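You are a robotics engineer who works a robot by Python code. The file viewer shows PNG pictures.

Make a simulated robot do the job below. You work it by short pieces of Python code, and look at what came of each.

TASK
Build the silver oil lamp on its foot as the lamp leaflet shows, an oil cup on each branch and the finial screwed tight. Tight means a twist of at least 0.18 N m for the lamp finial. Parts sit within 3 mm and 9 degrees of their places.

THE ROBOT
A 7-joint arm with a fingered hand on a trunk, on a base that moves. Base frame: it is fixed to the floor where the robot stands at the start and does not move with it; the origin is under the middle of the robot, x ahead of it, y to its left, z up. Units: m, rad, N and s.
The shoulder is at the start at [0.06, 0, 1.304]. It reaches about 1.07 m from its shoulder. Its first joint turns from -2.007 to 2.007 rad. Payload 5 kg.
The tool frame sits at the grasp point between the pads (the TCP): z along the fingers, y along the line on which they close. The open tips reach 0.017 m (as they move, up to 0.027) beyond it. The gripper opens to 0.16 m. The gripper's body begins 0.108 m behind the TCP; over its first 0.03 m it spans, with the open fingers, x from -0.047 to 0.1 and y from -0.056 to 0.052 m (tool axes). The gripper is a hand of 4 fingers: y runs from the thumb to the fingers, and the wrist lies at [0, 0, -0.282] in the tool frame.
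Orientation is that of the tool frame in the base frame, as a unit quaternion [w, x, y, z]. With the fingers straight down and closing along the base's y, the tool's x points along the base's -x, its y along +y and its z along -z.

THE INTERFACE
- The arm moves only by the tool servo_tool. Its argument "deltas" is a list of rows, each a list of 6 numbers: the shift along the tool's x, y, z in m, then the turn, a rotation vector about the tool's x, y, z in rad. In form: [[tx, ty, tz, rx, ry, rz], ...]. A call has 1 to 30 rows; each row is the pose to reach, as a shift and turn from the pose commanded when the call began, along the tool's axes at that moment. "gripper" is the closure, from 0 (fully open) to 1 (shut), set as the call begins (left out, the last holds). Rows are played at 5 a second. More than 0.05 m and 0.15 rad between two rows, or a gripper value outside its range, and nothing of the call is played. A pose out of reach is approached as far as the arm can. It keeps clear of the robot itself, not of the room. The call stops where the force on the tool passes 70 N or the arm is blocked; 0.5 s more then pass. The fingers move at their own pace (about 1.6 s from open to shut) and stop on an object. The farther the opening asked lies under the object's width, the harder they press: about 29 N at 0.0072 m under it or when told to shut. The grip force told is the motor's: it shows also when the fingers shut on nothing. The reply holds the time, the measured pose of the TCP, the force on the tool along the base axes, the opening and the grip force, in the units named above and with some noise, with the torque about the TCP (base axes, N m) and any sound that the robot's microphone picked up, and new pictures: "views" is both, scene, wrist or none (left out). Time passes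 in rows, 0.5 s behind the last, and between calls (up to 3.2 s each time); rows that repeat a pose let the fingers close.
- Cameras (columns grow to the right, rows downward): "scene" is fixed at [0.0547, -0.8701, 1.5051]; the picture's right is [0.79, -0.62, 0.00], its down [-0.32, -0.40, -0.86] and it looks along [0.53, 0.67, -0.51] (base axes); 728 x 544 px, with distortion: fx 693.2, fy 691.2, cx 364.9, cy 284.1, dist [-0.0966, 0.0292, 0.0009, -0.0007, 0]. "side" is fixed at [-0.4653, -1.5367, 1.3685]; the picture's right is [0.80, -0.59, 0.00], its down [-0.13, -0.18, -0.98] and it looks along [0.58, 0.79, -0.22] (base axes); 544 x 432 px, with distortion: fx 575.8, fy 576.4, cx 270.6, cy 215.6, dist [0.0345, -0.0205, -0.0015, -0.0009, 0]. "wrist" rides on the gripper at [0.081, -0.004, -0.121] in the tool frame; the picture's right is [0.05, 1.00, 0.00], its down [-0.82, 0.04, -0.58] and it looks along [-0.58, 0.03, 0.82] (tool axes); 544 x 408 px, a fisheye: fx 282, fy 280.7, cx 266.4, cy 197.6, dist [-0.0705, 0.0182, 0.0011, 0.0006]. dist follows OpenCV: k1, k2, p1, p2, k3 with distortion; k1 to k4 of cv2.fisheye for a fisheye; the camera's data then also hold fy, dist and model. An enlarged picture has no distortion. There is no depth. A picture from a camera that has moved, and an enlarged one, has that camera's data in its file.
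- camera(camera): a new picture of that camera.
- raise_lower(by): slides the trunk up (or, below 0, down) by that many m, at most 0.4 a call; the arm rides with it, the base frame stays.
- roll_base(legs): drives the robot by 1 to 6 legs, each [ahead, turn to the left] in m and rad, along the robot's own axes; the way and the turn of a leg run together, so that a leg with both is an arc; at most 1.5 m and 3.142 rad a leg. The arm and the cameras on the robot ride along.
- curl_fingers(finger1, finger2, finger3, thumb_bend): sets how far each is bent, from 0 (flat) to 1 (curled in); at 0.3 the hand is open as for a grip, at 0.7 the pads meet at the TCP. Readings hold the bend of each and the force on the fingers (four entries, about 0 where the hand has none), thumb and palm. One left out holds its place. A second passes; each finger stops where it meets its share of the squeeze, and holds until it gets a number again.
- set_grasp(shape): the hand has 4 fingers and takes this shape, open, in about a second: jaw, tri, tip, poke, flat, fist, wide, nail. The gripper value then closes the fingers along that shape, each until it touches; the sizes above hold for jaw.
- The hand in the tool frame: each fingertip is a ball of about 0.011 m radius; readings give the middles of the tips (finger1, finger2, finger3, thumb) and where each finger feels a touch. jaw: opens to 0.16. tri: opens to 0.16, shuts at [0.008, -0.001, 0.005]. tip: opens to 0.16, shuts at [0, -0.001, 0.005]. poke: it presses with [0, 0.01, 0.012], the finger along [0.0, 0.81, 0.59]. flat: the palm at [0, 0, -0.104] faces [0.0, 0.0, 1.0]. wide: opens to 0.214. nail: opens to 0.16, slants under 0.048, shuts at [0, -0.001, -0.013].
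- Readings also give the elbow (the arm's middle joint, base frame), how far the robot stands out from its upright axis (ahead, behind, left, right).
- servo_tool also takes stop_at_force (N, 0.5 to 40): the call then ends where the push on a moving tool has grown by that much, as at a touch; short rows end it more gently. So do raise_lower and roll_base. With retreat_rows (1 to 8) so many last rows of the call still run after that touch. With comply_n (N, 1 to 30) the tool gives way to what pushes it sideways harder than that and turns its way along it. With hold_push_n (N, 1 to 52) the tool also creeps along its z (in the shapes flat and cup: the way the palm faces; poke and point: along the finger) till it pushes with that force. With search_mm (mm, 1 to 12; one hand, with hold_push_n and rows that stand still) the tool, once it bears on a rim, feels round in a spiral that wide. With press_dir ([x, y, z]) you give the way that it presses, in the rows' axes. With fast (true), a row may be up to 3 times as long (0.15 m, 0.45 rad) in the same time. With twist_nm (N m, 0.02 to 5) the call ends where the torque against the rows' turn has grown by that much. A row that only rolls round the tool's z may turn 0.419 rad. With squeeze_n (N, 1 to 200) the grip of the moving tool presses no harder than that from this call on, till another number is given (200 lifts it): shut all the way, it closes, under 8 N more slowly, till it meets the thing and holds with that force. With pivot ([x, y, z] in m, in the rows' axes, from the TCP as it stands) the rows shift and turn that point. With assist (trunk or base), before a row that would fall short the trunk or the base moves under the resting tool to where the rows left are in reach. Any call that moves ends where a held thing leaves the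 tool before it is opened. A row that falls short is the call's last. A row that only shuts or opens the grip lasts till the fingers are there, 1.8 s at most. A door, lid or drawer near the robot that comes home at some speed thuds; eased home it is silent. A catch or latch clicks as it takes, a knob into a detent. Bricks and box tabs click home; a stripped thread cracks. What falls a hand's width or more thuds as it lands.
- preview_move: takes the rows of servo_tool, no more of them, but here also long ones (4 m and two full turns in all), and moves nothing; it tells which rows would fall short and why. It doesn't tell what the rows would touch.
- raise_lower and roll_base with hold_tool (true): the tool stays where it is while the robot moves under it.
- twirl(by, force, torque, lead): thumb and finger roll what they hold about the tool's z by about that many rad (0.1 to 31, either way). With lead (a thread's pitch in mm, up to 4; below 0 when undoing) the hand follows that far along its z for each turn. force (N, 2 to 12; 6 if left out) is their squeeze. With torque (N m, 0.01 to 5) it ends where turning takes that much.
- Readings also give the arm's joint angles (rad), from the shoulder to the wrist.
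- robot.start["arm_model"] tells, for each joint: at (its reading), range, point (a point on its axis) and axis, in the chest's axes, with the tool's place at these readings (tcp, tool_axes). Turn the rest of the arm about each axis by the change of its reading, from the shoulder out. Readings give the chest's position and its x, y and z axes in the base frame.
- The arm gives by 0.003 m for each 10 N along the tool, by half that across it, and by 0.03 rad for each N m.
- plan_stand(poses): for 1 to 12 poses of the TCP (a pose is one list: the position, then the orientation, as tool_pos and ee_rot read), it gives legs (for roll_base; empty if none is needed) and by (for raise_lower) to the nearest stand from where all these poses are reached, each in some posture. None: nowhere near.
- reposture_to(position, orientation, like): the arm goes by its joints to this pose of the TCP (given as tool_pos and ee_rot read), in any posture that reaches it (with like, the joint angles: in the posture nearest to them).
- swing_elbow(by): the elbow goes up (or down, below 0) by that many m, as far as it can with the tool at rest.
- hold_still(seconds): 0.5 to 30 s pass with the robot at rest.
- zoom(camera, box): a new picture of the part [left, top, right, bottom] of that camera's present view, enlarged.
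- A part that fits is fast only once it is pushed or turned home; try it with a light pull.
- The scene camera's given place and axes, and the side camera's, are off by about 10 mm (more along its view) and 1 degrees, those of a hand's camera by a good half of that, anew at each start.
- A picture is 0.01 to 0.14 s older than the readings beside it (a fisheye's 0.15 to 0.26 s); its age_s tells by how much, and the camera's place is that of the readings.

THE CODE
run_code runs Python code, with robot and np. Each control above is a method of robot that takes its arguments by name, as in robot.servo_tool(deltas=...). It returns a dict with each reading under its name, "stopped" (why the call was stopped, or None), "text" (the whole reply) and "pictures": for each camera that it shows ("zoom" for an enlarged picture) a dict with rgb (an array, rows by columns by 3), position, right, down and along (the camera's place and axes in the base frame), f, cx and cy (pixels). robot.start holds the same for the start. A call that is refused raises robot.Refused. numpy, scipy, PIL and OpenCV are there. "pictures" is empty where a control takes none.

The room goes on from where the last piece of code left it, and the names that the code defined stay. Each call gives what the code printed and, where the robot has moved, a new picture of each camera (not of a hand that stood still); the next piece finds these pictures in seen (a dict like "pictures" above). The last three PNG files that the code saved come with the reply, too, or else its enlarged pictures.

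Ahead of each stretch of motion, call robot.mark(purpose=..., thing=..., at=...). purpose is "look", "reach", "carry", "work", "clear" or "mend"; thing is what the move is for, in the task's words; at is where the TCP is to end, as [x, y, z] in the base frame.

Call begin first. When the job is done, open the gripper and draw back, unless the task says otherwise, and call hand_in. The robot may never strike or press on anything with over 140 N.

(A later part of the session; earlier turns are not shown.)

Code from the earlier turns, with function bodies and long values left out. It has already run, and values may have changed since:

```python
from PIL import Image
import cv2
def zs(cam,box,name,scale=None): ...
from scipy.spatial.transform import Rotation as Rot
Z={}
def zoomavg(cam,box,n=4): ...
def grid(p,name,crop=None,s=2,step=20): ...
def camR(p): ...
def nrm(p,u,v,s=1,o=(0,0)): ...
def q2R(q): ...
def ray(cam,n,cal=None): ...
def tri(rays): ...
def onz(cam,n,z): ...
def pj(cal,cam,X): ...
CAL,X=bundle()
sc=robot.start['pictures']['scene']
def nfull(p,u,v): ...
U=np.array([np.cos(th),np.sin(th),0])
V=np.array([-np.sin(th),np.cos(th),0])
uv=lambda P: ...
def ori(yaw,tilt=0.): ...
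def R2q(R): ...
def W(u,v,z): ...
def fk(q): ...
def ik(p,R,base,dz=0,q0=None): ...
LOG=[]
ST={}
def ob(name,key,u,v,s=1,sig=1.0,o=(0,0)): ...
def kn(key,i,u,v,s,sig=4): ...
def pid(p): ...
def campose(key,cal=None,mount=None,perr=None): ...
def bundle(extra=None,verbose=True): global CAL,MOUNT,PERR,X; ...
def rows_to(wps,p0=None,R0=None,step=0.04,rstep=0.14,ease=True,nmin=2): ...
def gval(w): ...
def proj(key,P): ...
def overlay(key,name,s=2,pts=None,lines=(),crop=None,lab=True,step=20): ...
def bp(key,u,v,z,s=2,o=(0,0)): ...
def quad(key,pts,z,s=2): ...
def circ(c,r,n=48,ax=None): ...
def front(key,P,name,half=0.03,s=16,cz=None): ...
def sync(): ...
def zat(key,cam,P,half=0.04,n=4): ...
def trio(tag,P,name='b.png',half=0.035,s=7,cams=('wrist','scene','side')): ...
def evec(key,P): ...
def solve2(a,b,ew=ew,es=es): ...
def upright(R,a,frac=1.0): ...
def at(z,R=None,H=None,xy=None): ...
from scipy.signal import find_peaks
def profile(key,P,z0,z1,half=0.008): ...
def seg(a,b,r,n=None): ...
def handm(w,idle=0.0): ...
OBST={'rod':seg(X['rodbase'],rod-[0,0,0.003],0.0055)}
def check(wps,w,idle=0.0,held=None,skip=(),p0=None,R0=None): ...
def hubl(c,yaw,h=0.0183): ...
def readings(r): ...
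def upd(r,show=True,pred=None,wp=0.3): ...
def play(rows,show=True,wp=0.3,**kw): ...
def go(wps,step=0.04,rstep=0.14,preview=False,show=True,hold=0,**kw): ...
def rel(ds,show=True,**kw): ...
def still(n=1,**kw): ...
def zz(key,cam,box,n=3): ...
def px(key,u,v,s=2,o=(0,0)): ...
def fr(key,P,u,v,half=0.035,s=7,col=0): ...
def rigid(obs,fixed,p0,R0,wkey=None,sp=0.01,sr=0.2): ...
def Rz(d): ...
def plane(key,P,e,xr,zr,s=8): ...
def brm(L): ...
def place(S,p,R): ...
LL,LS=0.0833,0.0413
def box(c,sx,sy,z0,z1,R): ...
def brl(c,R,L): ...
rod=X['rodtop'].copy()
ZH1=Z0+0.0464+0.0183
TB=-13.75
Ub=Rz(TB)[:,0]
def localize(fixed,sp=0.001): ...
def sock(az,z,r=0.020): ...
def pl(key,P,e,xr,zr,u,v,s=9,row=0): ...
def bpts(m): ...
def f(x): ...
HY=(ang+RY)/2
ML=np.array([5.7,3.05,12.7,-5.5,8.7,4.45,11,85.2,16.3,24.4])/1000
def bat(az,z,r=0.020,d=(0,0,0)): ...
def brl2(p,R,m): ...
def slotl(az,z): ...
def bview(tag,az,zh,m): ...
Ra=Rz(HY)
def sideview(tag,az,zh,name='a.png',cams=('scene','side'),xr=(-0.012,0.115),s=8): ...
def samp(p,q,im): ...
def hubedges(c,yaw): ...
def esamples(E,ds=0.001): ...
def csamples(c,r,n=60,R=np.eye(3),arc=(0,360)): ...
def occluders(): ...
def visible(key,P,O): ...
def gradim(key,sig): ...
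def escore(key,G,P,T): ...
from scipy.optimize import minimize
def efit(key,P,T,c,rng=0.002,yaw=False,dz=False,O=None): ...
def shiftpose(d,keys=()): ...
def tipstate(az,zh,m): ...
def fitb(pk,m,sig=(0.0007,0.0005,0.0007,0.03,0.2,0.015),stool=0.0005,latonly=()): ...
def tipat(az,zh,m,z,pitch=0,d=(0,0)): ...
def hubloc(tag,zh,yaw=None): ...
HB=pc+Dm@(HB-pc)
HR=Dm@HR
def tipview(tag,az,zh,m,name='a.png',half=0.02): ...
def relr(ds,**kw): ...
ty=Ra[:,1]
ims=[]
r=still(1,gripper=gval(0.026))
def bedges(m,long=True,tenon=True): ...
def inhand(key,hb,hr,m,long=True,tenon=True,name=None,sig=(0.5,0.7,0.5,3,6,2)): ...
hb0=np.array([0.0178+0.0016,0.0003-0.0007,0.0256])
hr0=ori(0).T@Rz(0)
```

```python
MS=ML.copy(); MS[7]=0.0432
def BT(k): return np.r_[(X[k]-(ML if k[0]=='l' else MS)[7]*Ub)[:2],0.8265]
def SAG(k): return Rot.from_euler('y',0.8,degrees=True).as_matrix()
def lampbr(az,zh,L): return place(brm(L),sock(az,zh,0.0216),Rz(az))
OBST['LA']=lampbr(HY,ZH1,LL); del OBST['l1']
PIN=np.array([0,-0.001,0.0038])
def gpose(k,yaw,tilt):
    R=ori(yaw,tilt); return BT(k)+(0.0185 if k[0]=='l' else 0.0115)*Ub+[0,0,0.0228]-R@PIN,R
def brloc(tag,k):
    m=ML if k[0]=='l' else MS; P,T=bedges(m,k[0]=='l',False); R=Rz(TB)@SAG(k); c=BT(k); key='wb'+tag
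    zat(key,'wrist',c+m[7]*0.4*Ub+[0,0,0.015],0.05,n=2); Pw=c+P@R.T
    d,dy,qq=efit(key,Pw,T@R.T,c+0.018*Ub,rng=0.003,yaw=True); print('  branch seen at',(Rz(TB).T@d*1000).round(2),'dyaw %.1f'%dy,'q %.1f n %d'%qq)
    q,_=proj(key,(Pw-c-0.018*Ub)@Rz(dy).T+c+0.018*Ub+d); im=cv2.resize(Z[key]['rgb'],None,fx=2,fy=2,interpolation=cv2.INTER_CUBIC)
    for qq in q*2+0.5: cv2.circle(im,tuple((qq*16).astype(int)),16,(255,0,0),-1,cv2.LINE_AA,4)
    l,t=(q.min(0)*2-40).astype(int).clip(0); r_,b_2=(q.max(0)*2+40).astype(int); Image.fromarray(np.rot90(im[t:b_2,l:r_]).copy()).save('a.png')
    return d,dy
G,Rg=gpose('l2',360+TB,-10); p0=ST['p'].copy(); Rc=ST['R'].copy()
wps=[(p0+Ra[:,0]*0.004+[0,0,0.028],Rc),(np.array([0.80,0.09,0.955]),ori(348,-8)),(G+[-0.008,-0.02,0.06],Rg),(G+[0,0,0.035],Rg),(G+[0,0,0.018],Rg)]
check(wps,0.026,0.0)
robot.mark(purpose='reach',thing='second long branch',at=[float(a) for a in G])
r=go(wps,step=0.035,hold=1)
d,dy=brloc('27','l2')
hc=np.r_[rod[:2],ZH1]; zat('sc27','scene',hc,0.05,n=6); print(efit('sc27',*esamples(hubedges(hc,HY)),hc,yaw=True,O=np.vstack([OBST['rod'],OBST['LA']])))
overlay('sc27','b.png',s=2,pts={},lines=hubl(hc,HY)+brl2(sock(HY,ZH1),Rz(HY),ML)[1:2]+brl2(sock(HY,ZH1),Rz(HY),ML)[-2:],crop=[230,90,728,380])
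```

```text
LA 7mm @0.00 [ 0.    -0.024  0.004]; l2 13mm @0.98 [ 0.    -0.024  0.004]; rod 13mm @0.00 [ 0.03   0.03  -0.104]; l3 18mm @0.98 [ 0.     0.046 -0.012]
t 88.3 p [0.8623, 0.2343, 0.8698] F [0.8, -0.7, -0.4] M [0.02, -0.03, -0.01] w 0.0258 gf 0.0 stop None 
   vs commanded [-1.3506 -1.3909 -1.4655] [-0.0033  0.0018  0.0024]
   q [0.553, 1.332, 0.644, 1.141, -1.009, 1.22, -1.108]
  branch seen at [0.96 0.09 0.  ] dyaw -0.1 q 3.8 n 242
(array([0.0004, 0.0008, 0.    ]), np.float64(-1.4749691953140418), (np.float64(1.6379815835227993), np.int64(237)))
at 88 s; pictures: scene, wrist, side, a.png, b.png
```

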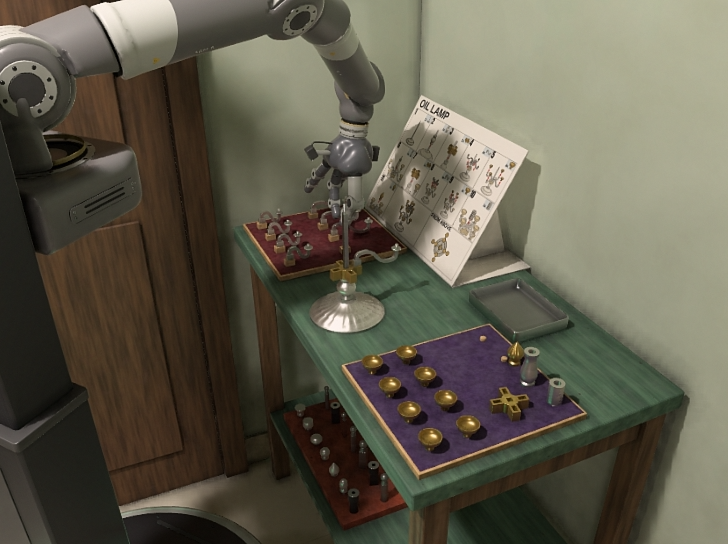

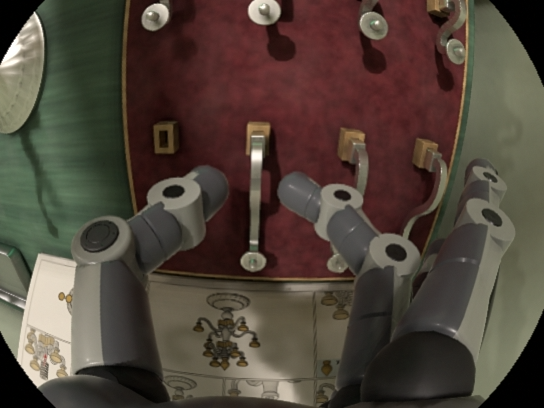

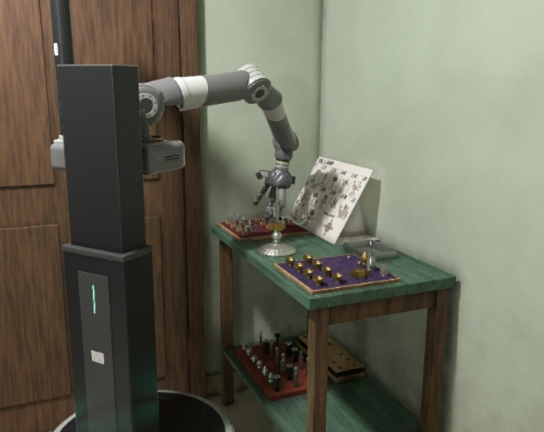

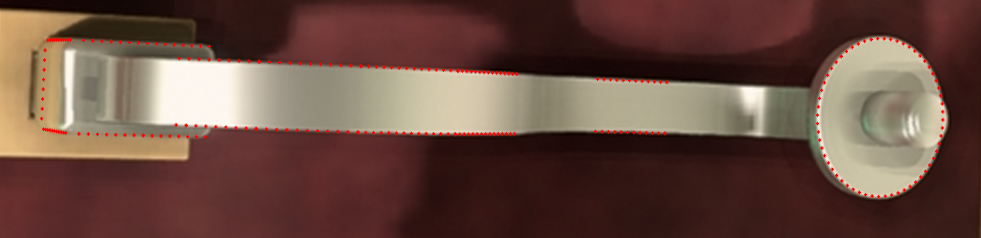

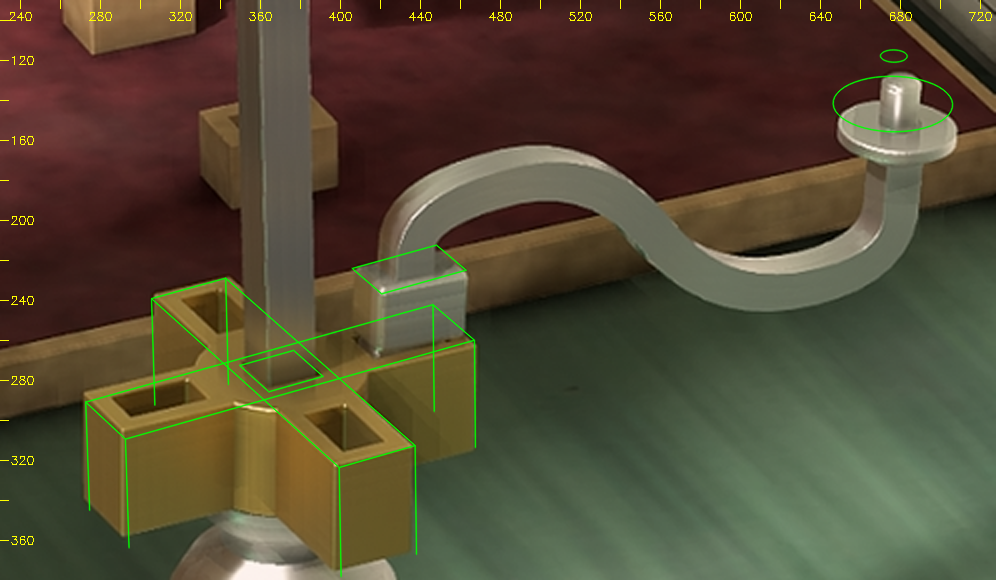

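```python
def pickbr(k,yaw,tilt,d,sq=20):
    global HB,HR
    G,Rg=gpose(k,yaw,tilt)
    r=go([(G+d,Rg)],step=0.008)
    r=still(1,gripper=1.0,squeeze_n=sq); t=np.array(r['fingertips']); print(t[1],t[3],r['finger forces'],r.get('touch'))
    HB=ST['R'].T@(BT(k)+d-ST['p']); HR=ST['R'].T@Rz(TB)@SAG(k); print('  HB',HB)
    return abs(t[1,2]-0.006)<0.0025 and abs(t[3,2]-0.004)<0.0025 and abs(t[1,1]+t[3,1])<0.008 and min(r['finger forces'][1],r['finger forces'][4])>5
def liftgo(wps,step=0.035,rstep=0.14,hold=1,**kw):
    Rc=ST['R']; rows=[[float(a) for a in np.r_[Rc.T@np.array([0,0,z]),0,0,0]] for z in (0.003,0.009)]+rows_to(wps,step=step,rstep=rstep); rows+=[rows[-1]]*hold
    assert len(rows)<=30,len(rows)
    pv=robot.preview_move(deltas=rows)['text']
    if 'every row is in reach' not in pv: raise RuntimeError(pv)
    r=play(rows,**kw); print('   q',r['joint angles']); return r
def heldview(tag,m,long=True,name='b.png'):
    global HB,HR
    key='wi'+tag; zat(key,'wrist',ST['p']+ST['R']@(HB+HR@np.array([m[7]*0.3,0,0.008])),0.052 if long else 0.04,n=4); HB,HR=inhand(key,HB,HR,m,long,name=name)
ok=pickbr('l2',360+TB,-10,d)
AC=HY+180
if ok:
    robot.mark(purpose='carry',thing='second long branch into the lower hub',at=[float(a) for a in sock(AC,0.924,0.04)])
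    p0=ST['p'].copy(); Rc=ST['R'].copy()
    wps=[(p0+[0,0,0.035],Rc),(np.array([0.80,0.215,0.94]),ori(300,-9)),(np.array([0.70,0.17,0.955]),ori(230,-8)),(np.array([0.635,0.09,0.955]),ori(AC+3,-7))]
    check(wps,0.004,0.3,held=place(brm(LL),HB,HR),skip=('l2',))
    r=liftgo(wps,rstep=0.148); heldview('28',ML)
```

```text
t 89.5 p [0.8645, 0.2375, 0.8517] F [1.0, -0.6, -0.3] M [-0.02, 0.0, -0.02] w 0.0258 gf 0.0 stop None 
   vs commanded [-0.1123  2.3883 -1.0746] [-0.0027  0.0018  0.0024]
   q [0.546, 1.381, 0.66, 1.1, -1.04, 1.222, -1.105]
t 90.8 p [0.8644, 0.237, 0.8515] F [-0.1, -0.72, 0.05] M [0.0, 0.0, 0.01] w 0.0002 gf 19.6 stop None 
   vs commanded [-0.1167  0.1915 -0.5131] [-0.0002 -0.0001  0.    ]
[0.0001 0.0102 0.0058] [-0.0003 -0.0134  0.0032] [0.1, 10.9, 0.0, 0.1, 12.4, 0.0] [None, [-0.0005, 0.0015, 0.006], None, [0.0003, -0.0034, 0.0053]]
  HB [ 0.0139 -0.0025  0.0285]
rod 4mm @0.93 [0.03  0.092 0.006]; top 8mm @0.00 [-0.053 -0.003  0.024]; l3 14mm @0.00 [ 0.     0.035 -0.012]; l4 19mm @0.00 [-0.03   0.092  0.006]
t 96.7 p [0.635, 0.09, 0.9544] F [-0.6, 0.2, 0.2] M [-0.02, 0.0, 0.01] w 0.0002 gf 20.0 stop None 
   vs commanded [-0.2972 -1.0191 -0.1637] [ 0.0036 -0.003   0.0019]
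   q [0.339, 0.555, -0.035, 2.386, -0.003, 0.089, 1.7]
  in hand: shift [ 0.22  1.68 -0.06] turn [4.1 2.4 0.2] score 2.82 tip in tool [13.58 -3.31 40.2 ]
at 97 s; pictures: scene, wrist, side, b.png
```

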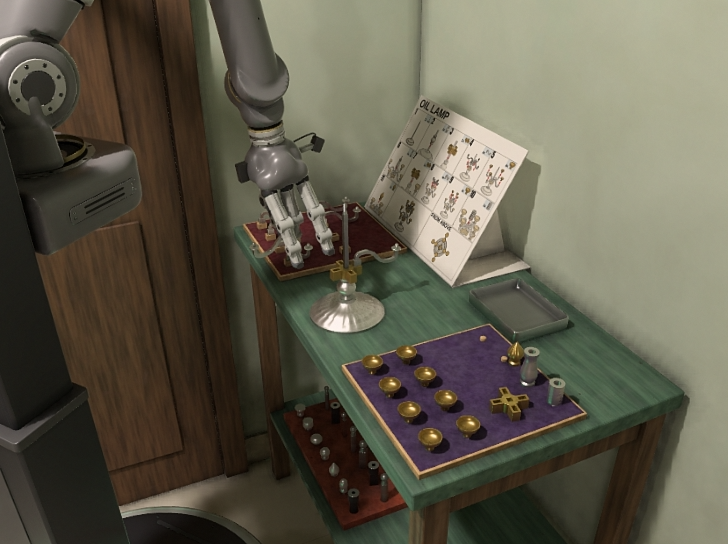

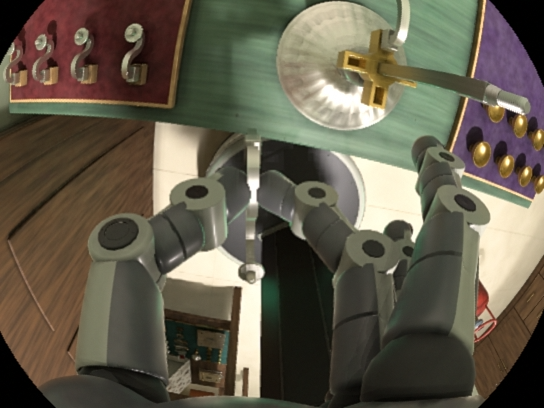

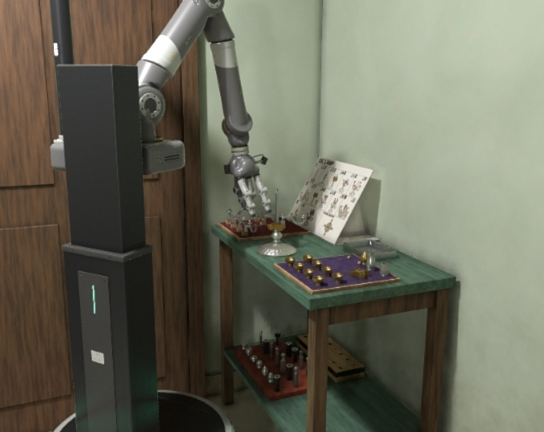

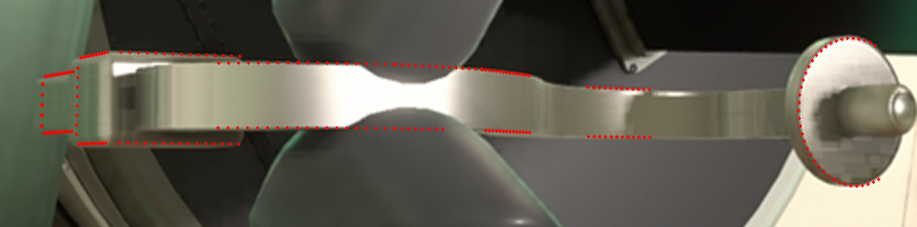

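```python
def check(wps,w,idle=0.0,held=None,skip=(),p0=None,R0=None,top=3):
    p0=ST['p'] if p0 is None else p0; R0=ST['R'] if R0 is None else R0
    rows=rows_to(wps,p0,R0,step=0.006,rstep=0.04,ease=False); H=handm(w,idle)
    if held is not None: H=np.vstack([H,held])
    out={}
    for i,row in enumerate(rows):
        p=p0+R0@np.array(row[:3]);R=R0@Rot.from_rotvec(row[3:]).as_matrix(); P=p+H[:,:3]@R.T
        ds={k:(np.linalg.norm(P[:,None]-O[None,:,:3],axis=2)-H[:,3:]-O[None,:,3]).min(1) for k,O in OBST.items() if k not in skip and np.linalg.norm(O[0,:2]-p[:2])<0.35}
        ds['top']=P[:,2]-H[:,3]-0.8135; ds['wall']=WALL-P@V-H[:,3]
        ds['card']=np.where(P@V>0.13,((0.90+(P[:,2]-0.803)*0.57)-P@U)*0.868-H[:,3],1)
        for k,d in ds.items():
            j=d.argmin()
            if k not in skip and (k not in out or d[j]<out[k][0]): out[k]=(d[j],i/len(rows),H[j,:3])
    so=sorted(out.items(),key=lambda a:a[1][0]); print('  check: '+'; '.join('%s %.0fmm @%.2f %s'%(k,v[0]*1000,v[1],v[2].round(3)) for k,v in so[:top])); return so[0][1][0]
WALL=0.635
del OBST['l2']; OBST['LA'][:,2]-=0.002
def lampocc(): return np.vstack([OBST[k] for k in OBST if k[0] in 'LSV' and k.isupper()]+[np.zeros((1,4))])
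def occluders():
    H=handm(max(0,min(ST['r']['grip_width'],0.06)) if ST['r']['shape']=='tip' else 0.003,ST['r']['bend'][0]); H=H[H[:,2]>-0.11]
    return np.vstack([place(H,ST['p'],ST['R']),OBST['rod']+[0,0,0,0.0005],lampocc()])
zs_=ZH1+0.0007
wps=[tipat(AC,zs_,ML,0.016,-1,(0.03,-0.025)),tipat(AC,zs_,ML,0.013,-1,(0.010,-0.002)),tipat(AC,zs_,ML,0.010,-1),tipat(AC,zs_,ML,0.0035,-1)]
if check(wps,0.004,0.3,held=place(brm(LL),HB,HR))>0.003:
    r=go(wps,step=0.02,hold=1); hubloc('29',ZH1); tipstate(AC,zs_,ML); tipview('29',AC,zs_,ML)
```

```text
check: rod 5mm @0.89 [ 0.019 -0.002  0.023]; hub1 14mm @0.94 [ 0.019 -0.002  0.023]; LA 28mm @0.94 [ 0.019 -0.002  0.023]
t 98.6 p [0.6625, 0.0036, 0.9424] F [0.4, -0.2, -0.2] M [0.0, 0.0, -0.01] w 0.0002 gf 20.2 stop None 
   vs commanded [-0.862  -0.7215 -1.4551] [-0.0026  0.0011 -0.0083]
   q [0.44, 0.632, -0.112, 2.271, -0.12, 0.168, 1.679]
  hub seen at [0.29 1.84 0.31] dyaw -1.2 q 2.5 n 175
tip (rad,tan,z) [0.55 2.71 2.16] roll,pitch,yaw [ 0.2 -1.  -0.5] hand pitch -5.7
at 99 s; pictures: scene, wrist, side, a.png
```

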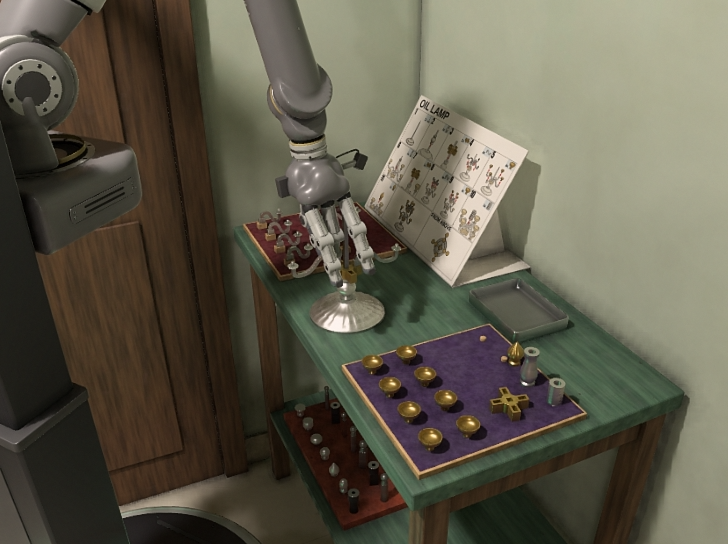

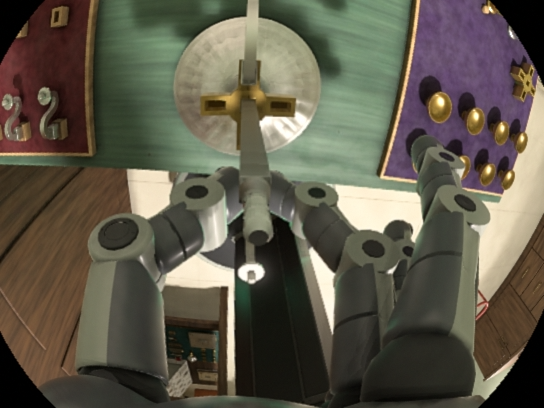

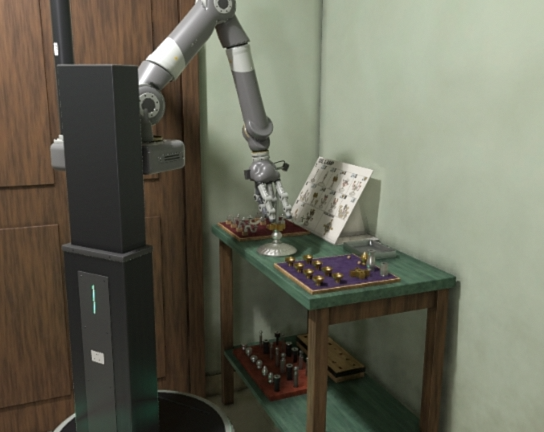

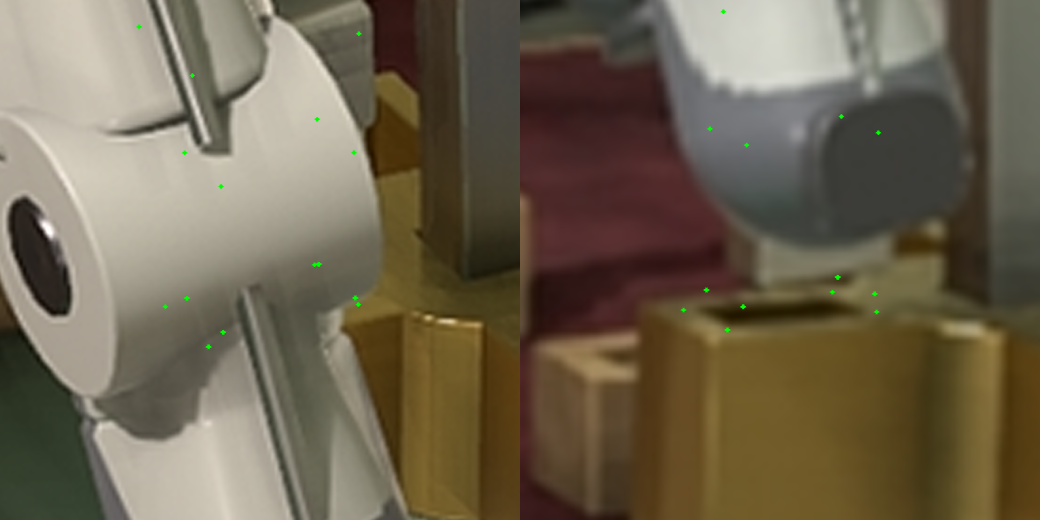

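```python
def multi(items,name,size=360):
    """items: (camera, centre, half size, lines)"""
    ims=[]
    for cam,c,half,L in items:
        k='m%s%d'%(cam[:2],len(ims)); zat(k,cam,c,half*1.3,n=5); q,dep=proj(k,c); h=half*Z[k]['f']/dep; s=size/2/h
        M=np.array([[s,0,size/2-s*q[0]],[0,s,size/2-s*q[1]]]); Z[k]['M']=M; im=cv2.warpAffine(Z[k]['rgb'],M,(size,size),flags=cv2.INTER_CUBIC)
        for l in L:
            l=np.asarray(l); l=l[::4] if len(l)>20 else l
            for qq in proj(k,l)[0]@M[:,:2].T+M[:,2]: cv2.circle(im,tuple((qq*16).astype(int)),24,(0,255,0),-1,cv2.LINE_AA,4)
        ims.append(im)
    Image.fromarray(np.hstack(ims)).save(name)
def mp(k,u,v,size=360):
    M=Z[k]['M']; u=u-size*int(k[3:]); return nrm(Z[k],(u-M[0,2])/M[0,0],(v-M[1,2])/M[1,1])
b=ST['p']+ST['R']@HB; Rb_=ST['R']@HR; L=brl2(b,Rb_,ML); pin=b+Rb_@np.array([ML[7],0,0.019])
multi([(c,pin,0.016,L) for c in ('scene','side','wrist')],'a.png')
print([ (k,(lambda g,pr,az,im:g[find_peaks(np.convolve(np.abs(np.diff(pr,axis=0)).sum(1),np.ones(5)/5,'same'),height=5,distance=10)[0]])(*profile(k,rod,0.84+0.045,0.84+0.047))) for k in ()])
ft=[circ(X['rodbase'],0.0168),circ(X['rodbase']-[0,0,0.026],0.068)]
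Z['foot_now']=zoomavg('scene',[230,185,410,340],3)
a=Z['foot_now']['rgb'][385:530,320:600].mean(2).astype(np.float32); b0=Z['sA']['rgb'][385:530,320:600].mean(2).astype(np.float32)
msk=np.zeros(a.shape,np.uint8); msk[50:]=1
print('foot shift px',cv2.findTransformECC(b0,a,np.eye(2,3,dtype=np.float32),cv2.MOTION_TRANSLATION,(3,100,1e-6),msk,3)[1][:,2],'mm/px',1.2/Z['sA']['f']*1000)
overlay('wh29','b.png',s=1.5,pts={},lines=hubl(hc,HY)[::5]+slotl(HY+90,ZH1)+slotl(HY-90,ZH1))
```

```text
[]
foot shift px [-0.1185  0.0888] mm/px 0.4981940465811433
at 99 s; pictures: a.png, b.png
```

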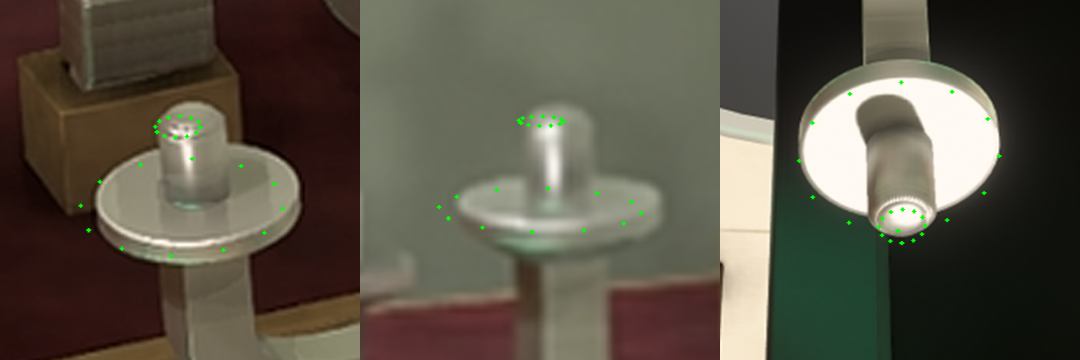

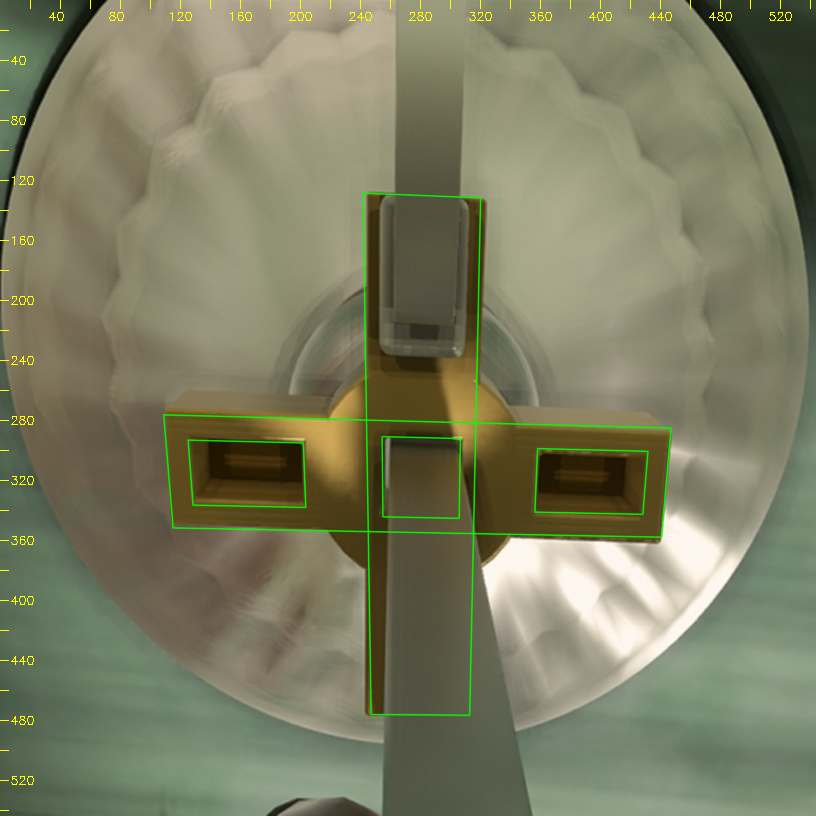

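```python
pk=[('disc','msc0',mp('msc0',197,196),0.0002),('pin','msc0',mp('msc0',192,116),0.0003),('disc','msi1',mp('msi1',560,201),0.0003),('pin','msi1',mp('msi1',559,109),0.0004),('disc','mwr2',mp('mwr2',899,144),0.0001),('pin','mwr2',mp('mwr2',902,217),0.00015)]
def tv(k,c,u,v,col,half=0.02):
    q,dep=proj(k,c); s=260/(half*Z[k]['f']/dep); return nrm(Z[k],q[0]+(u-520*col-260)/s,q[1]+(v-260)/s)
c=sock(AC,zs_+0.004)
pk+=[('t0fl','si29',tv('si29',c,757,286,1),0.0003),('t0bl','si29',tv('si29',c,892,273,1),0.0003)]
HB,HR=fitb(pk,ML,sig=(0.0015,0.0002,0.0015,0.01,0.05,0.01),stool=0.0006)
HY=HY-1.2; AC=HY+180; tipstate(AC,zs_,ML)
b=ST['p']+ST['R']@HB; Rb_=ST['R']@HR; L=brl2(b,Rb_,ML)
multi([('side',c,0.016,L[:1]+slotl(AC,zs_)),('scene',b+[0,0,0.01],0.02,L[1:2]),('wrist',b,0.016,L[:2]+slotl(AC,zs_))],'a.png')
```

```text
in-hand shift [ 1.8399 -0.0839 -0.5782] turn [ 0.3456  0.4506 -0.0263] tool [-0.1628  0.0981  0.3991] res [0.2 0.2 1.3 0.9 1.  2.  1.3 0.3]
tip (rad,tan,z) [-1.54  2.75  3.05] roll,pitch,yaw [-0.2 -0.6  0.8] hand pitch -5.8
at 99 s; pictures: a.png
```

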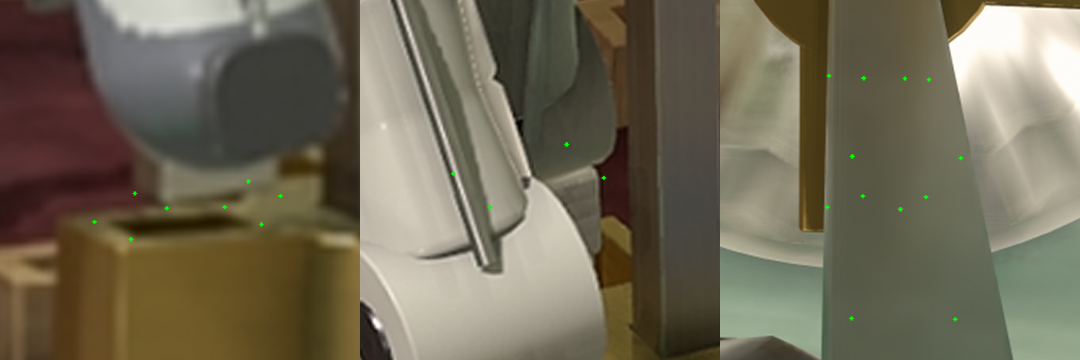

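```python
def hubloc(tag,zh,name=None):
    global HY
    hc=np.r_[rod[:2],zh]; k='wh'+tag; zat(k,'wrist',hc,0.04,n=2); d,dy,qq=efit(k,*esamples(hubedges(hc,HY)),hc,rng=0.003,yaw=True,dz=True)
    print('  hub seen at',(d*1000).round(2),'dyaw %.1f'%dy,'q %.1f n %d'%qq); shiftpose(d,(k,)); HY+=dy; return d,dy
def trim(az,zs,m,z,rad=0.0004,pitch=None,**kw):
    """small move that puts the tenon's tip at this height over the socket's middle"""
    Rb_=ST['R']@HR; t=ST['p']+ST['R']@HB+Rb_@np.array([0,0,-m[2]]); dd=sock(az,zs+z,0.02+rad)-t
    n=max(2,int(np.ceil(abs(dd[2])/0.0013))); h=np.r_[dd[:2],0]
    return rel([h*min(1,(i+1)/max(1,n//2))+[0,0,dd[2]*(i+1)/n] for i in range(n)]+[dd],**kw)
trim(AC,zs_,ML,0.0018); hubloc('30',ZH1); AC=HY+180; t=tipstate(AC,zs_,ML)
b=ST['p']+ST['R']@HB; Rb_=ST['R']@HR; L=brl2(b,Rb_,ML); pin=b+Rb_@np.array([ML[7],0,0.019])
multi([('side',c,0.016,L[:1]+slotl(AC,zs_)),('scene',pin,0.016,L),('wrist',pin,0.016,L)],'a.png')
```

```text
t 99.4 p [0.6613, 0.0077, 0.9407] F [0.0, -0.6, -0.6] M [-0.01, 0.0, -0.02] w 0.0002 gf 20.0 stop None 
  hub seen at [-0.26  2.49  0.15] dyaw -0.0 q 2.7 n 195
tip (rad,tan,z) [-0.19 -0.91  2.41] roll,pitch,yaw [-0.2 -0.6  0.9] hand pitch -5.8
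at 99 s; pictures: scene, wrist, side, a.png
```

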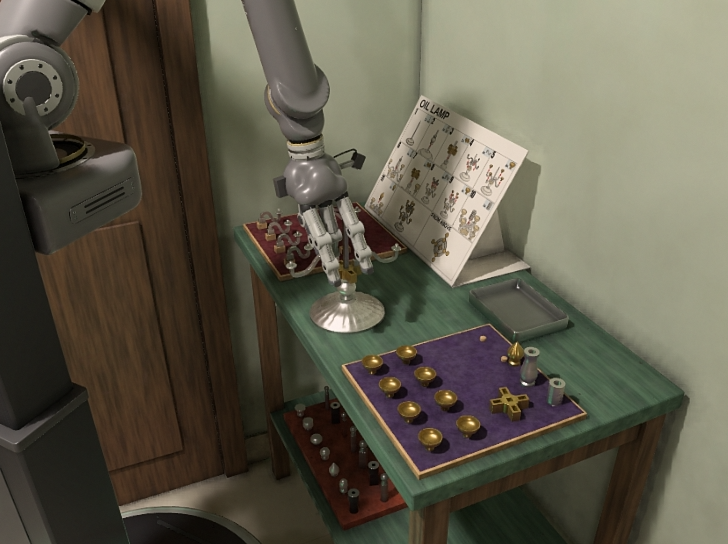

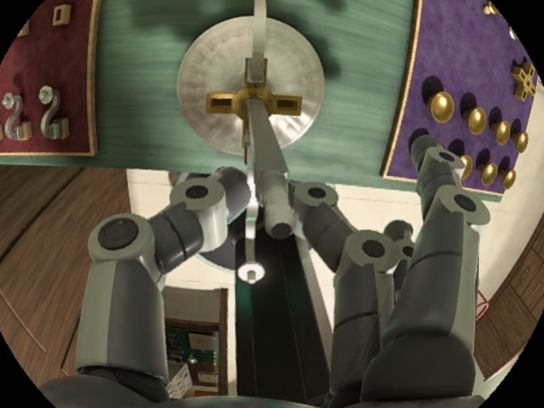

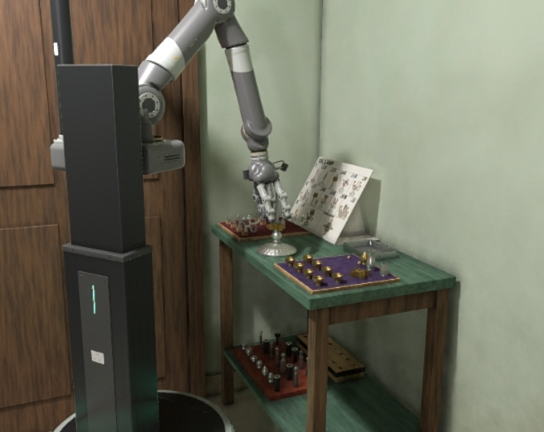

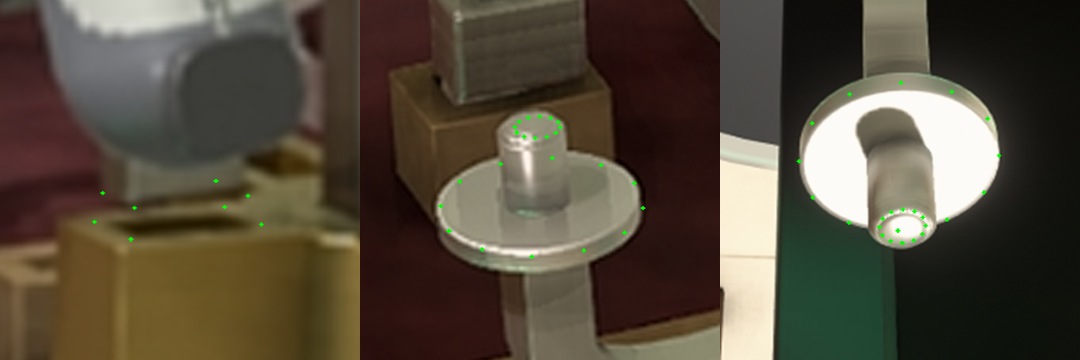

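```python
def seat(tag,daz,zh,zs,m,rad=0.0004,tol=0.35,enter=0.003):
    for i in range(3):
        az=HY+daz; t=tipstate(az,zs,m)
        if abs(t[1])<tol and -0.35<t[0]<1.2: break
        Rb_=ST['R']@HR; dd=Rz(az)@np.array([rad*1000-t[0],-t[1],0])/1000; dd*=0.85; dz=min(0,(1.0-t[2]))/1000*0.6
        rel([dd+[0,0,dz/2],dd+[0,0,dz]],show=False); hubloc(tag+str(i),zh)
    else:
        t=tipstate(HY+daz,zs,m)
        if not(abs(t[1])<tol+0.1 and -0.45<t[0]<1.3): return False
    D=t[2]/1000+enter; n=int(np.ceil(D/0.0012))
    r=rel([[0,0,-D*(i+1)/n] for i in range(n)],stop_at_force=2); hubloc(tag+'e',zh); tipstate(HY+daz,zs,m); return True
def seatview(daz,zs,m,name='a.png'):
    az=HY+daz; b=ST['p']+ST['R']@HB; Rb_=ST['R']@HR; L=brl2(b,Rb_,m); pin=b+Rb_@np.array([m[7],0,0.019]); c=sock(az,zs+0.006)
    multi([('side',c,0.018,L[:2]+slotl(az,zs)),('scene',c,0.018,L[:2]+slotl(az,zs)),('scene',pin,0.016,L),('wrist',pin,0.016,L)],name,size=300)
print(seat('31',180,ZH1,zs_,ML)); seatview(180,zs_,ML)
```

```text
tip (rad,tan,z) [-0.19 -0.91  2.41] roll,pitch,yaw [-0.2 -0.6  0.9] hand pitch -5.8
  hub seen at [-0.18  1.07 -0.1 ] dyaw 0.1 q 2.7 n 186
tip (rad,tan,z) [-0.11  0.01  1.93] roll,pitch,yaw [-0.3 -0.5  0.8] hand pitch -5.9
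t 101.6 p [0.6604, 0.008, 0.9336] F [0.7, 0.3, -0.5] M [0.01, -0.02, -0.01] w 0.0002 gf 19.8 stop None 
  hub seen at [ 0.68  2.44 -0.42] dyaw -0.3 q 2.7 n 194
tip (rad,tan,z) [ 1.3  -0.35 -3.99] roll,pitch,yaw [-0.2 -0.6  1.1] hand pitch -5.9
True
at 102 s; pictures: scene, wrist, side, a.png
```

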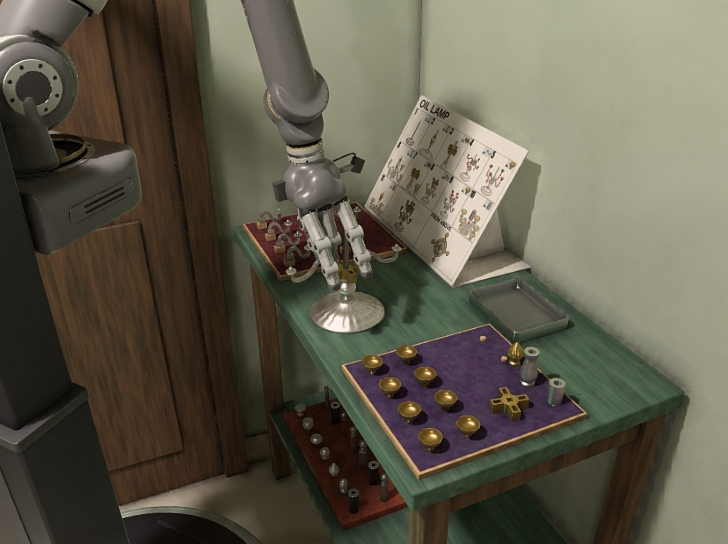

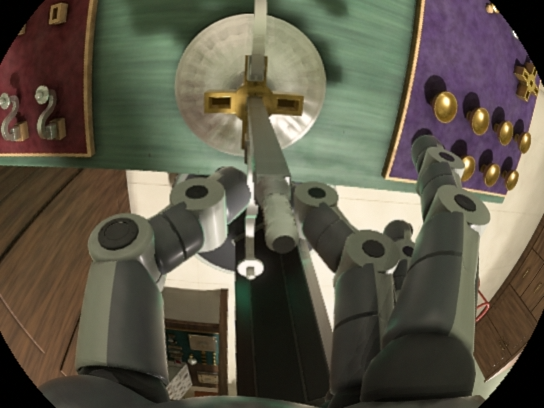

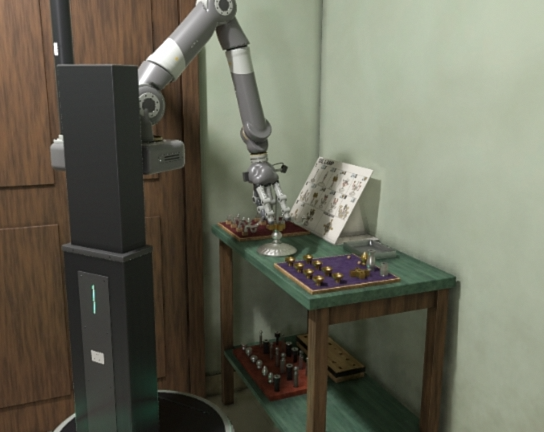

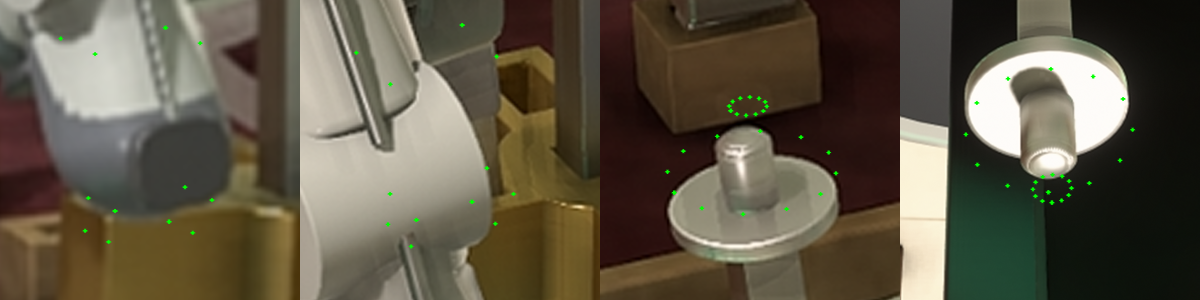

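```python
Ra=Rz(HY+180)
r=rel([Ra@np.array([x,y,-z])/1000 for x,y,z in [(-0.8,0.1,1),(-1.3,0.2,3),(-1.3,0.2,5),(-1.3,0.2,7),(-1.3,0.2,9),(-1.3,0.2,11),(-1.3,0.2,12.5)]],stop_at_force=5)
hubloc('32',ZH1); tipstate(HY+180,ZH1,ML); print(ST['R'].T@(rod-ST['p'])); seatview(180,ZH1,ML)
```

```text
t 103.9 p [0.6601, 0.0067, 0.9247] F [-0.8, 0.0, 1.5] M [-0.02, -0.02, -0.02] w 0.0003 gf 19.8 stop stopped in row 7: the force on the tool changed by as much as was asked; the commanded pose now lies on the row's line, as far along as the tool got 
  hub seen at [-0.95  2.28 -0.09] dyaw 0.5 q 2.7 n 188
tip (rad,tan,z) [ -0.63   0.12 -13.62] roll,pitch,yaw [-0.1 -0.5  0.6] hand pitch -5.9
[ 0.0492  0.0063 -0.0971]
at 104 s; pictures: scene, wrist, side, a.png
```

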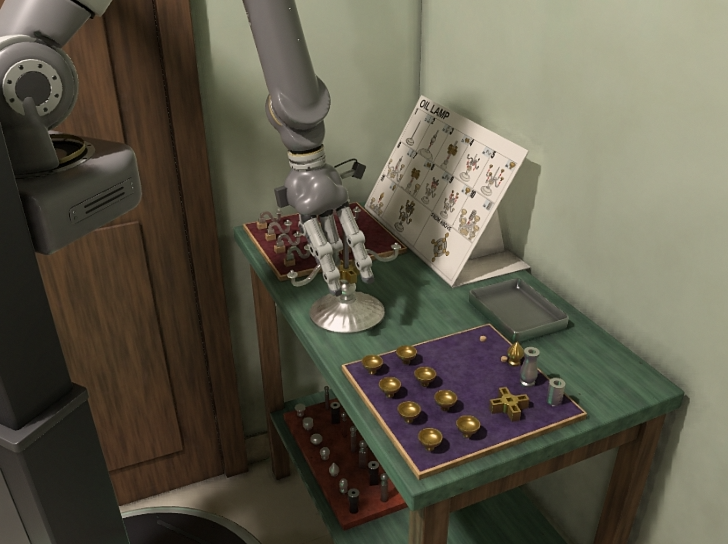

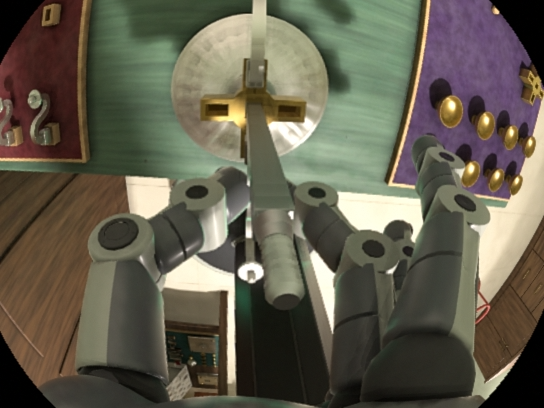

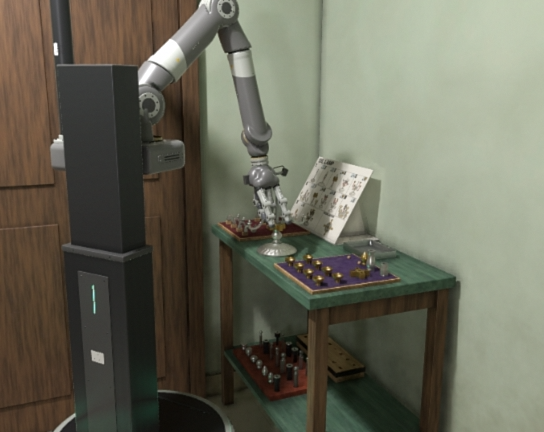

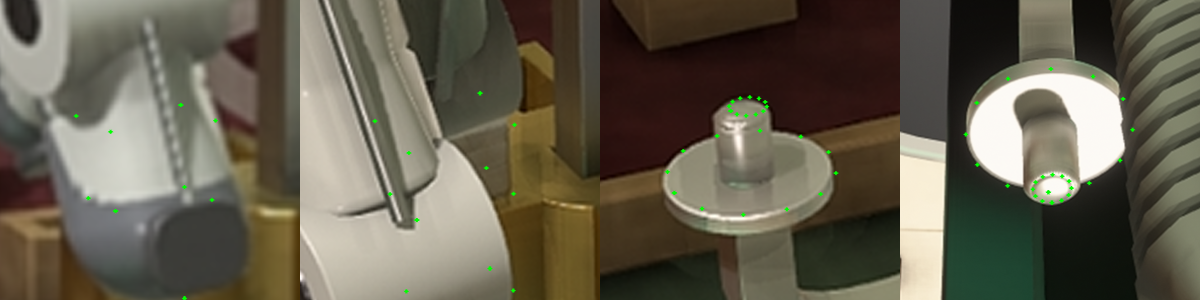

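```python
Z['skirt']=zoomavg('scene',[205,400,305,490],4); grid(Z['skirt'],'a.png',s=1,crop=[60,0,668,543])
for n,q in dict(a=(250,463),b=(268,457),door=(150,497),frame=(237,474)).items(): print(n,uv(onz('scene',nfull(sc,*q),0.0)))
```

```text
a [0.5688 0.6599 0.    ]
b [0.6258 0.661  0.    ]
door [0.2682 0.6504 0.    ]
frame [0.5206 0.633  0.    ]
at 104 s; pictures: a.png
```

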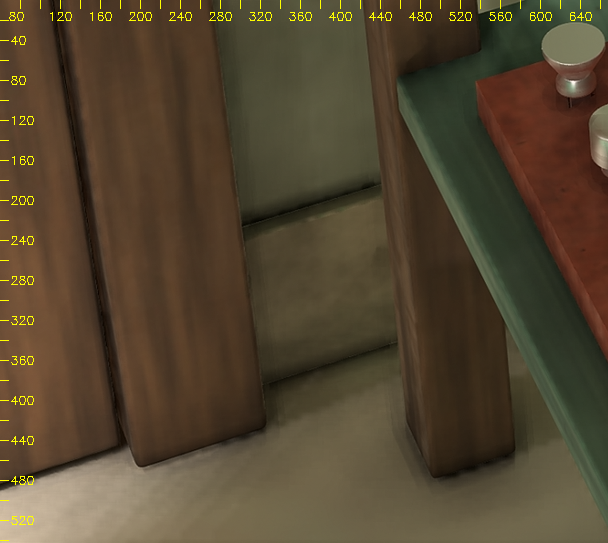

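```python
WALL=0.668
OBST['LA']=lampbr(HY,ZH1-0.001,LL); OBST['LC']=lampbr(HY+180,ZH1-0.001,LL)
def gogate(wps,w,idle=0.0,held=None,skip=(),mn=0.004,**kw):
    c=check(wps,w,idle,held,skip)
    if c<mn: raise RuntimeError('too close')
    rows=rows_to(wps,step=kw.get('step',0.04),rstep=kw.get('rstep',0.14)); pv=robot.preview_move(deltas=rows[:30])['text']
    if 'every row is in reach' not in pv: raise RuntimeError(pv)
    return go(wps,**kw)
G,Rg=gpose('l3',360+TB,-10); p0=ST['p'].copy(); Rc=ST['R'].copy(); Ra=Rz(HY+180)
wps=[(p0+Ra[:,0]*0.004+[0,0,0.03],Rc),(np.array([0.625,0.10,0.965]),ori(176,-7)),(np.array([0.69,0.20,0.96]),ori(235,-8)),(np.array([0.81,0.275,0.93]),ori(305,-9)),(G+[-0.005,-0.003,0.045],Rg),(G+[0,0,0.018],Rg)]
check(wps,0.026,0.0); print(len(rows_to(wps,step=0.045,rstep=0.149)))
robot.mark(purpose='clear',thing='second long branch',at=[float(a) for a in wps[0][0]])
r=still(1,gripper=gval(0.026))
robot.mark(purpose='reach',thing='third long branch',at=[float(a) for a in G])
r=gogate(wps,0.026,step=0.045,rstep=0.149)
d,dy=brloc('33','l3')
def lampview(name='b.png',z=0.91,half=0.125,s=4):
    ims=[]
    for cam in ('scene','side'):
        k=cam[:2]+'L'; zat(k,cam,np.r_[rod[:2],z],half,n=3); im=front(k,np.r_[rod[:2],z],None,half=half,s=s); n=im.shape[0]; ims.append(im[n//2-170:n//2+170])
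    Image.fromarray(np.vstack(ims)).save(name)
lampview()
```

```text
check: rod -6mm @0.27 [ 0.03   0.125 -0.015]; LC 6mm @0.00 [ 0.    -0.024  0.004]; l3 13mm @0.99 [ 0.    -0.024  0.004]
26
t 105.4 p [0.6602, 0.0066, 0.9243] F [-0.34, 0.03, 0.3] M [-0.01, -0.03, 0.02] w 0.0247 gf 0.0 stop None 
   vs commanded [-0.8499  2.2476 -0.5124] [ 0.0001  0.0004 -0.    ]
  check: rod -6mm @0.27 [ 0.03   0.125 -0.015]; LC 7mm @0.00 [ 0.    -0.024  0.004]; l3 13mm @0.99 [ 0.    -0.024  0.004]
Traceback (most recent call last):
  File "code74", line 16, in <module>
    r=gogate(wps,0.026,step=0.045,rstep=0.149)
  File "code74", line 6, in gogate
    if c<mn: raise RuntimeError('too close')
             ^^^^^^^^^^^^^^^^^^^^^^^^^^^^^^^
RuntimeError: too close
at 105 s; pictures: scene, wrist, side
```

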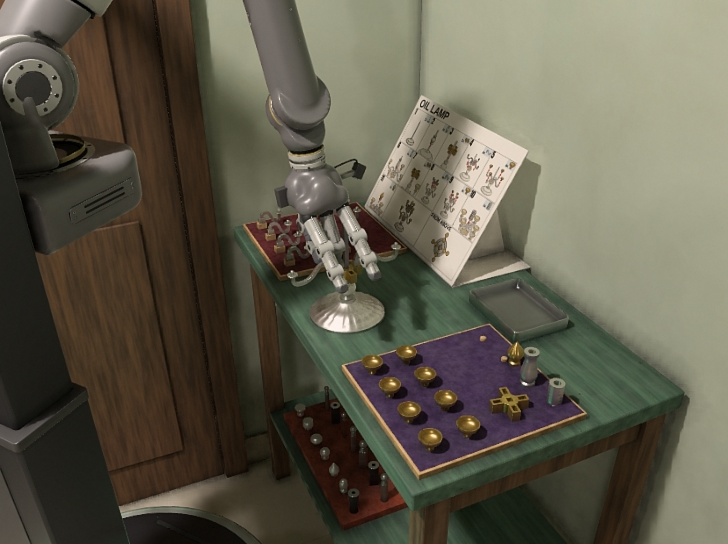

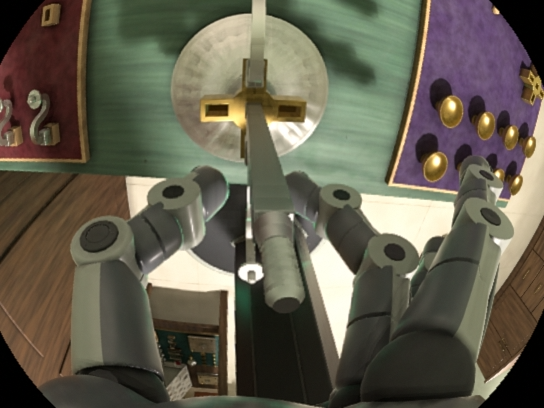

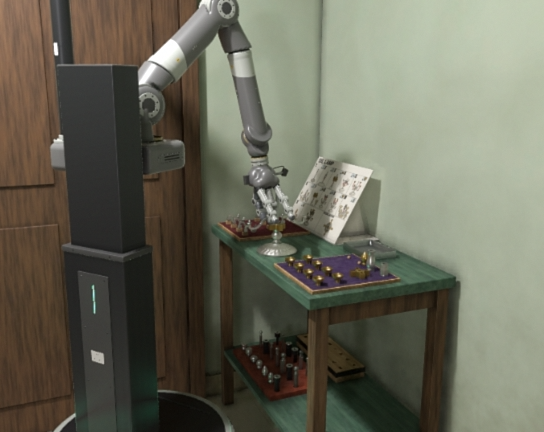

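```python
p0=ST['p'].copy()
wps=[(p0+Ra[:,0]*0.004+[0,0,0.03],Rc),(np.array([0.635,0.05,1.01]),ori(175,-6)),(np.array([0.645,0.13,1.045]),ori(205,-6)),(np.array([0.73,0.21,1.02]),ori(260,-8)),(np.array([0.83,0.28,0.95]),ori(315,-9)),(G+[-0.005,-0.003,0.045],Rg),(G+[0,0,0.018],Rg)]
r=gogate(wps,0.026,step=0.045,rstep=0.149)
d,dy=brloc('33','l3')
def lampview(name='b.png',z=0.91,half=0.125,s=4):
    ims=[]
    for cam in ('scene','side'):
        k=cam[:2]+'L'; zat(k,cam,np.r_[rod[:2],z],half,n=3); im=front(k,np.r_[rod[:2],z],None,half=half,s=s); n=im.shape[0]; ims.append(im[n//2-170:n//2+170])
    Image.fromarray(np.vstack(ims)).save(name)
lampview()
```

```text
check: LC 7mm @0.00 [ 0.    -0.024  0.004]; rod 12mm @0.26 [ 0.03   0.125 -0.015]; l3 13mm @0.99 [ 0.    -0.024  0.004]
t 111.1 p [0.8804, 0.2994, 0.8731] F [-0.8, -1.0, 0.3] M [0.02, -0.02, -0.02] w 0.0248 gf 0.1 stop None 
   vs commanded [1.0201 1.9483 1.802 ] [0.0018 0.0016 0.0016]
   q [0.389, 1.393, 0.588, 0.929, -0.93, 1.309, -1.161]
  branch seen at [ 0.88 -1.09  0.  ] dyaw -0.2 q 3.8 n 242
at 111 s; pictures: scene, wrist, side, a.png, b.png
```

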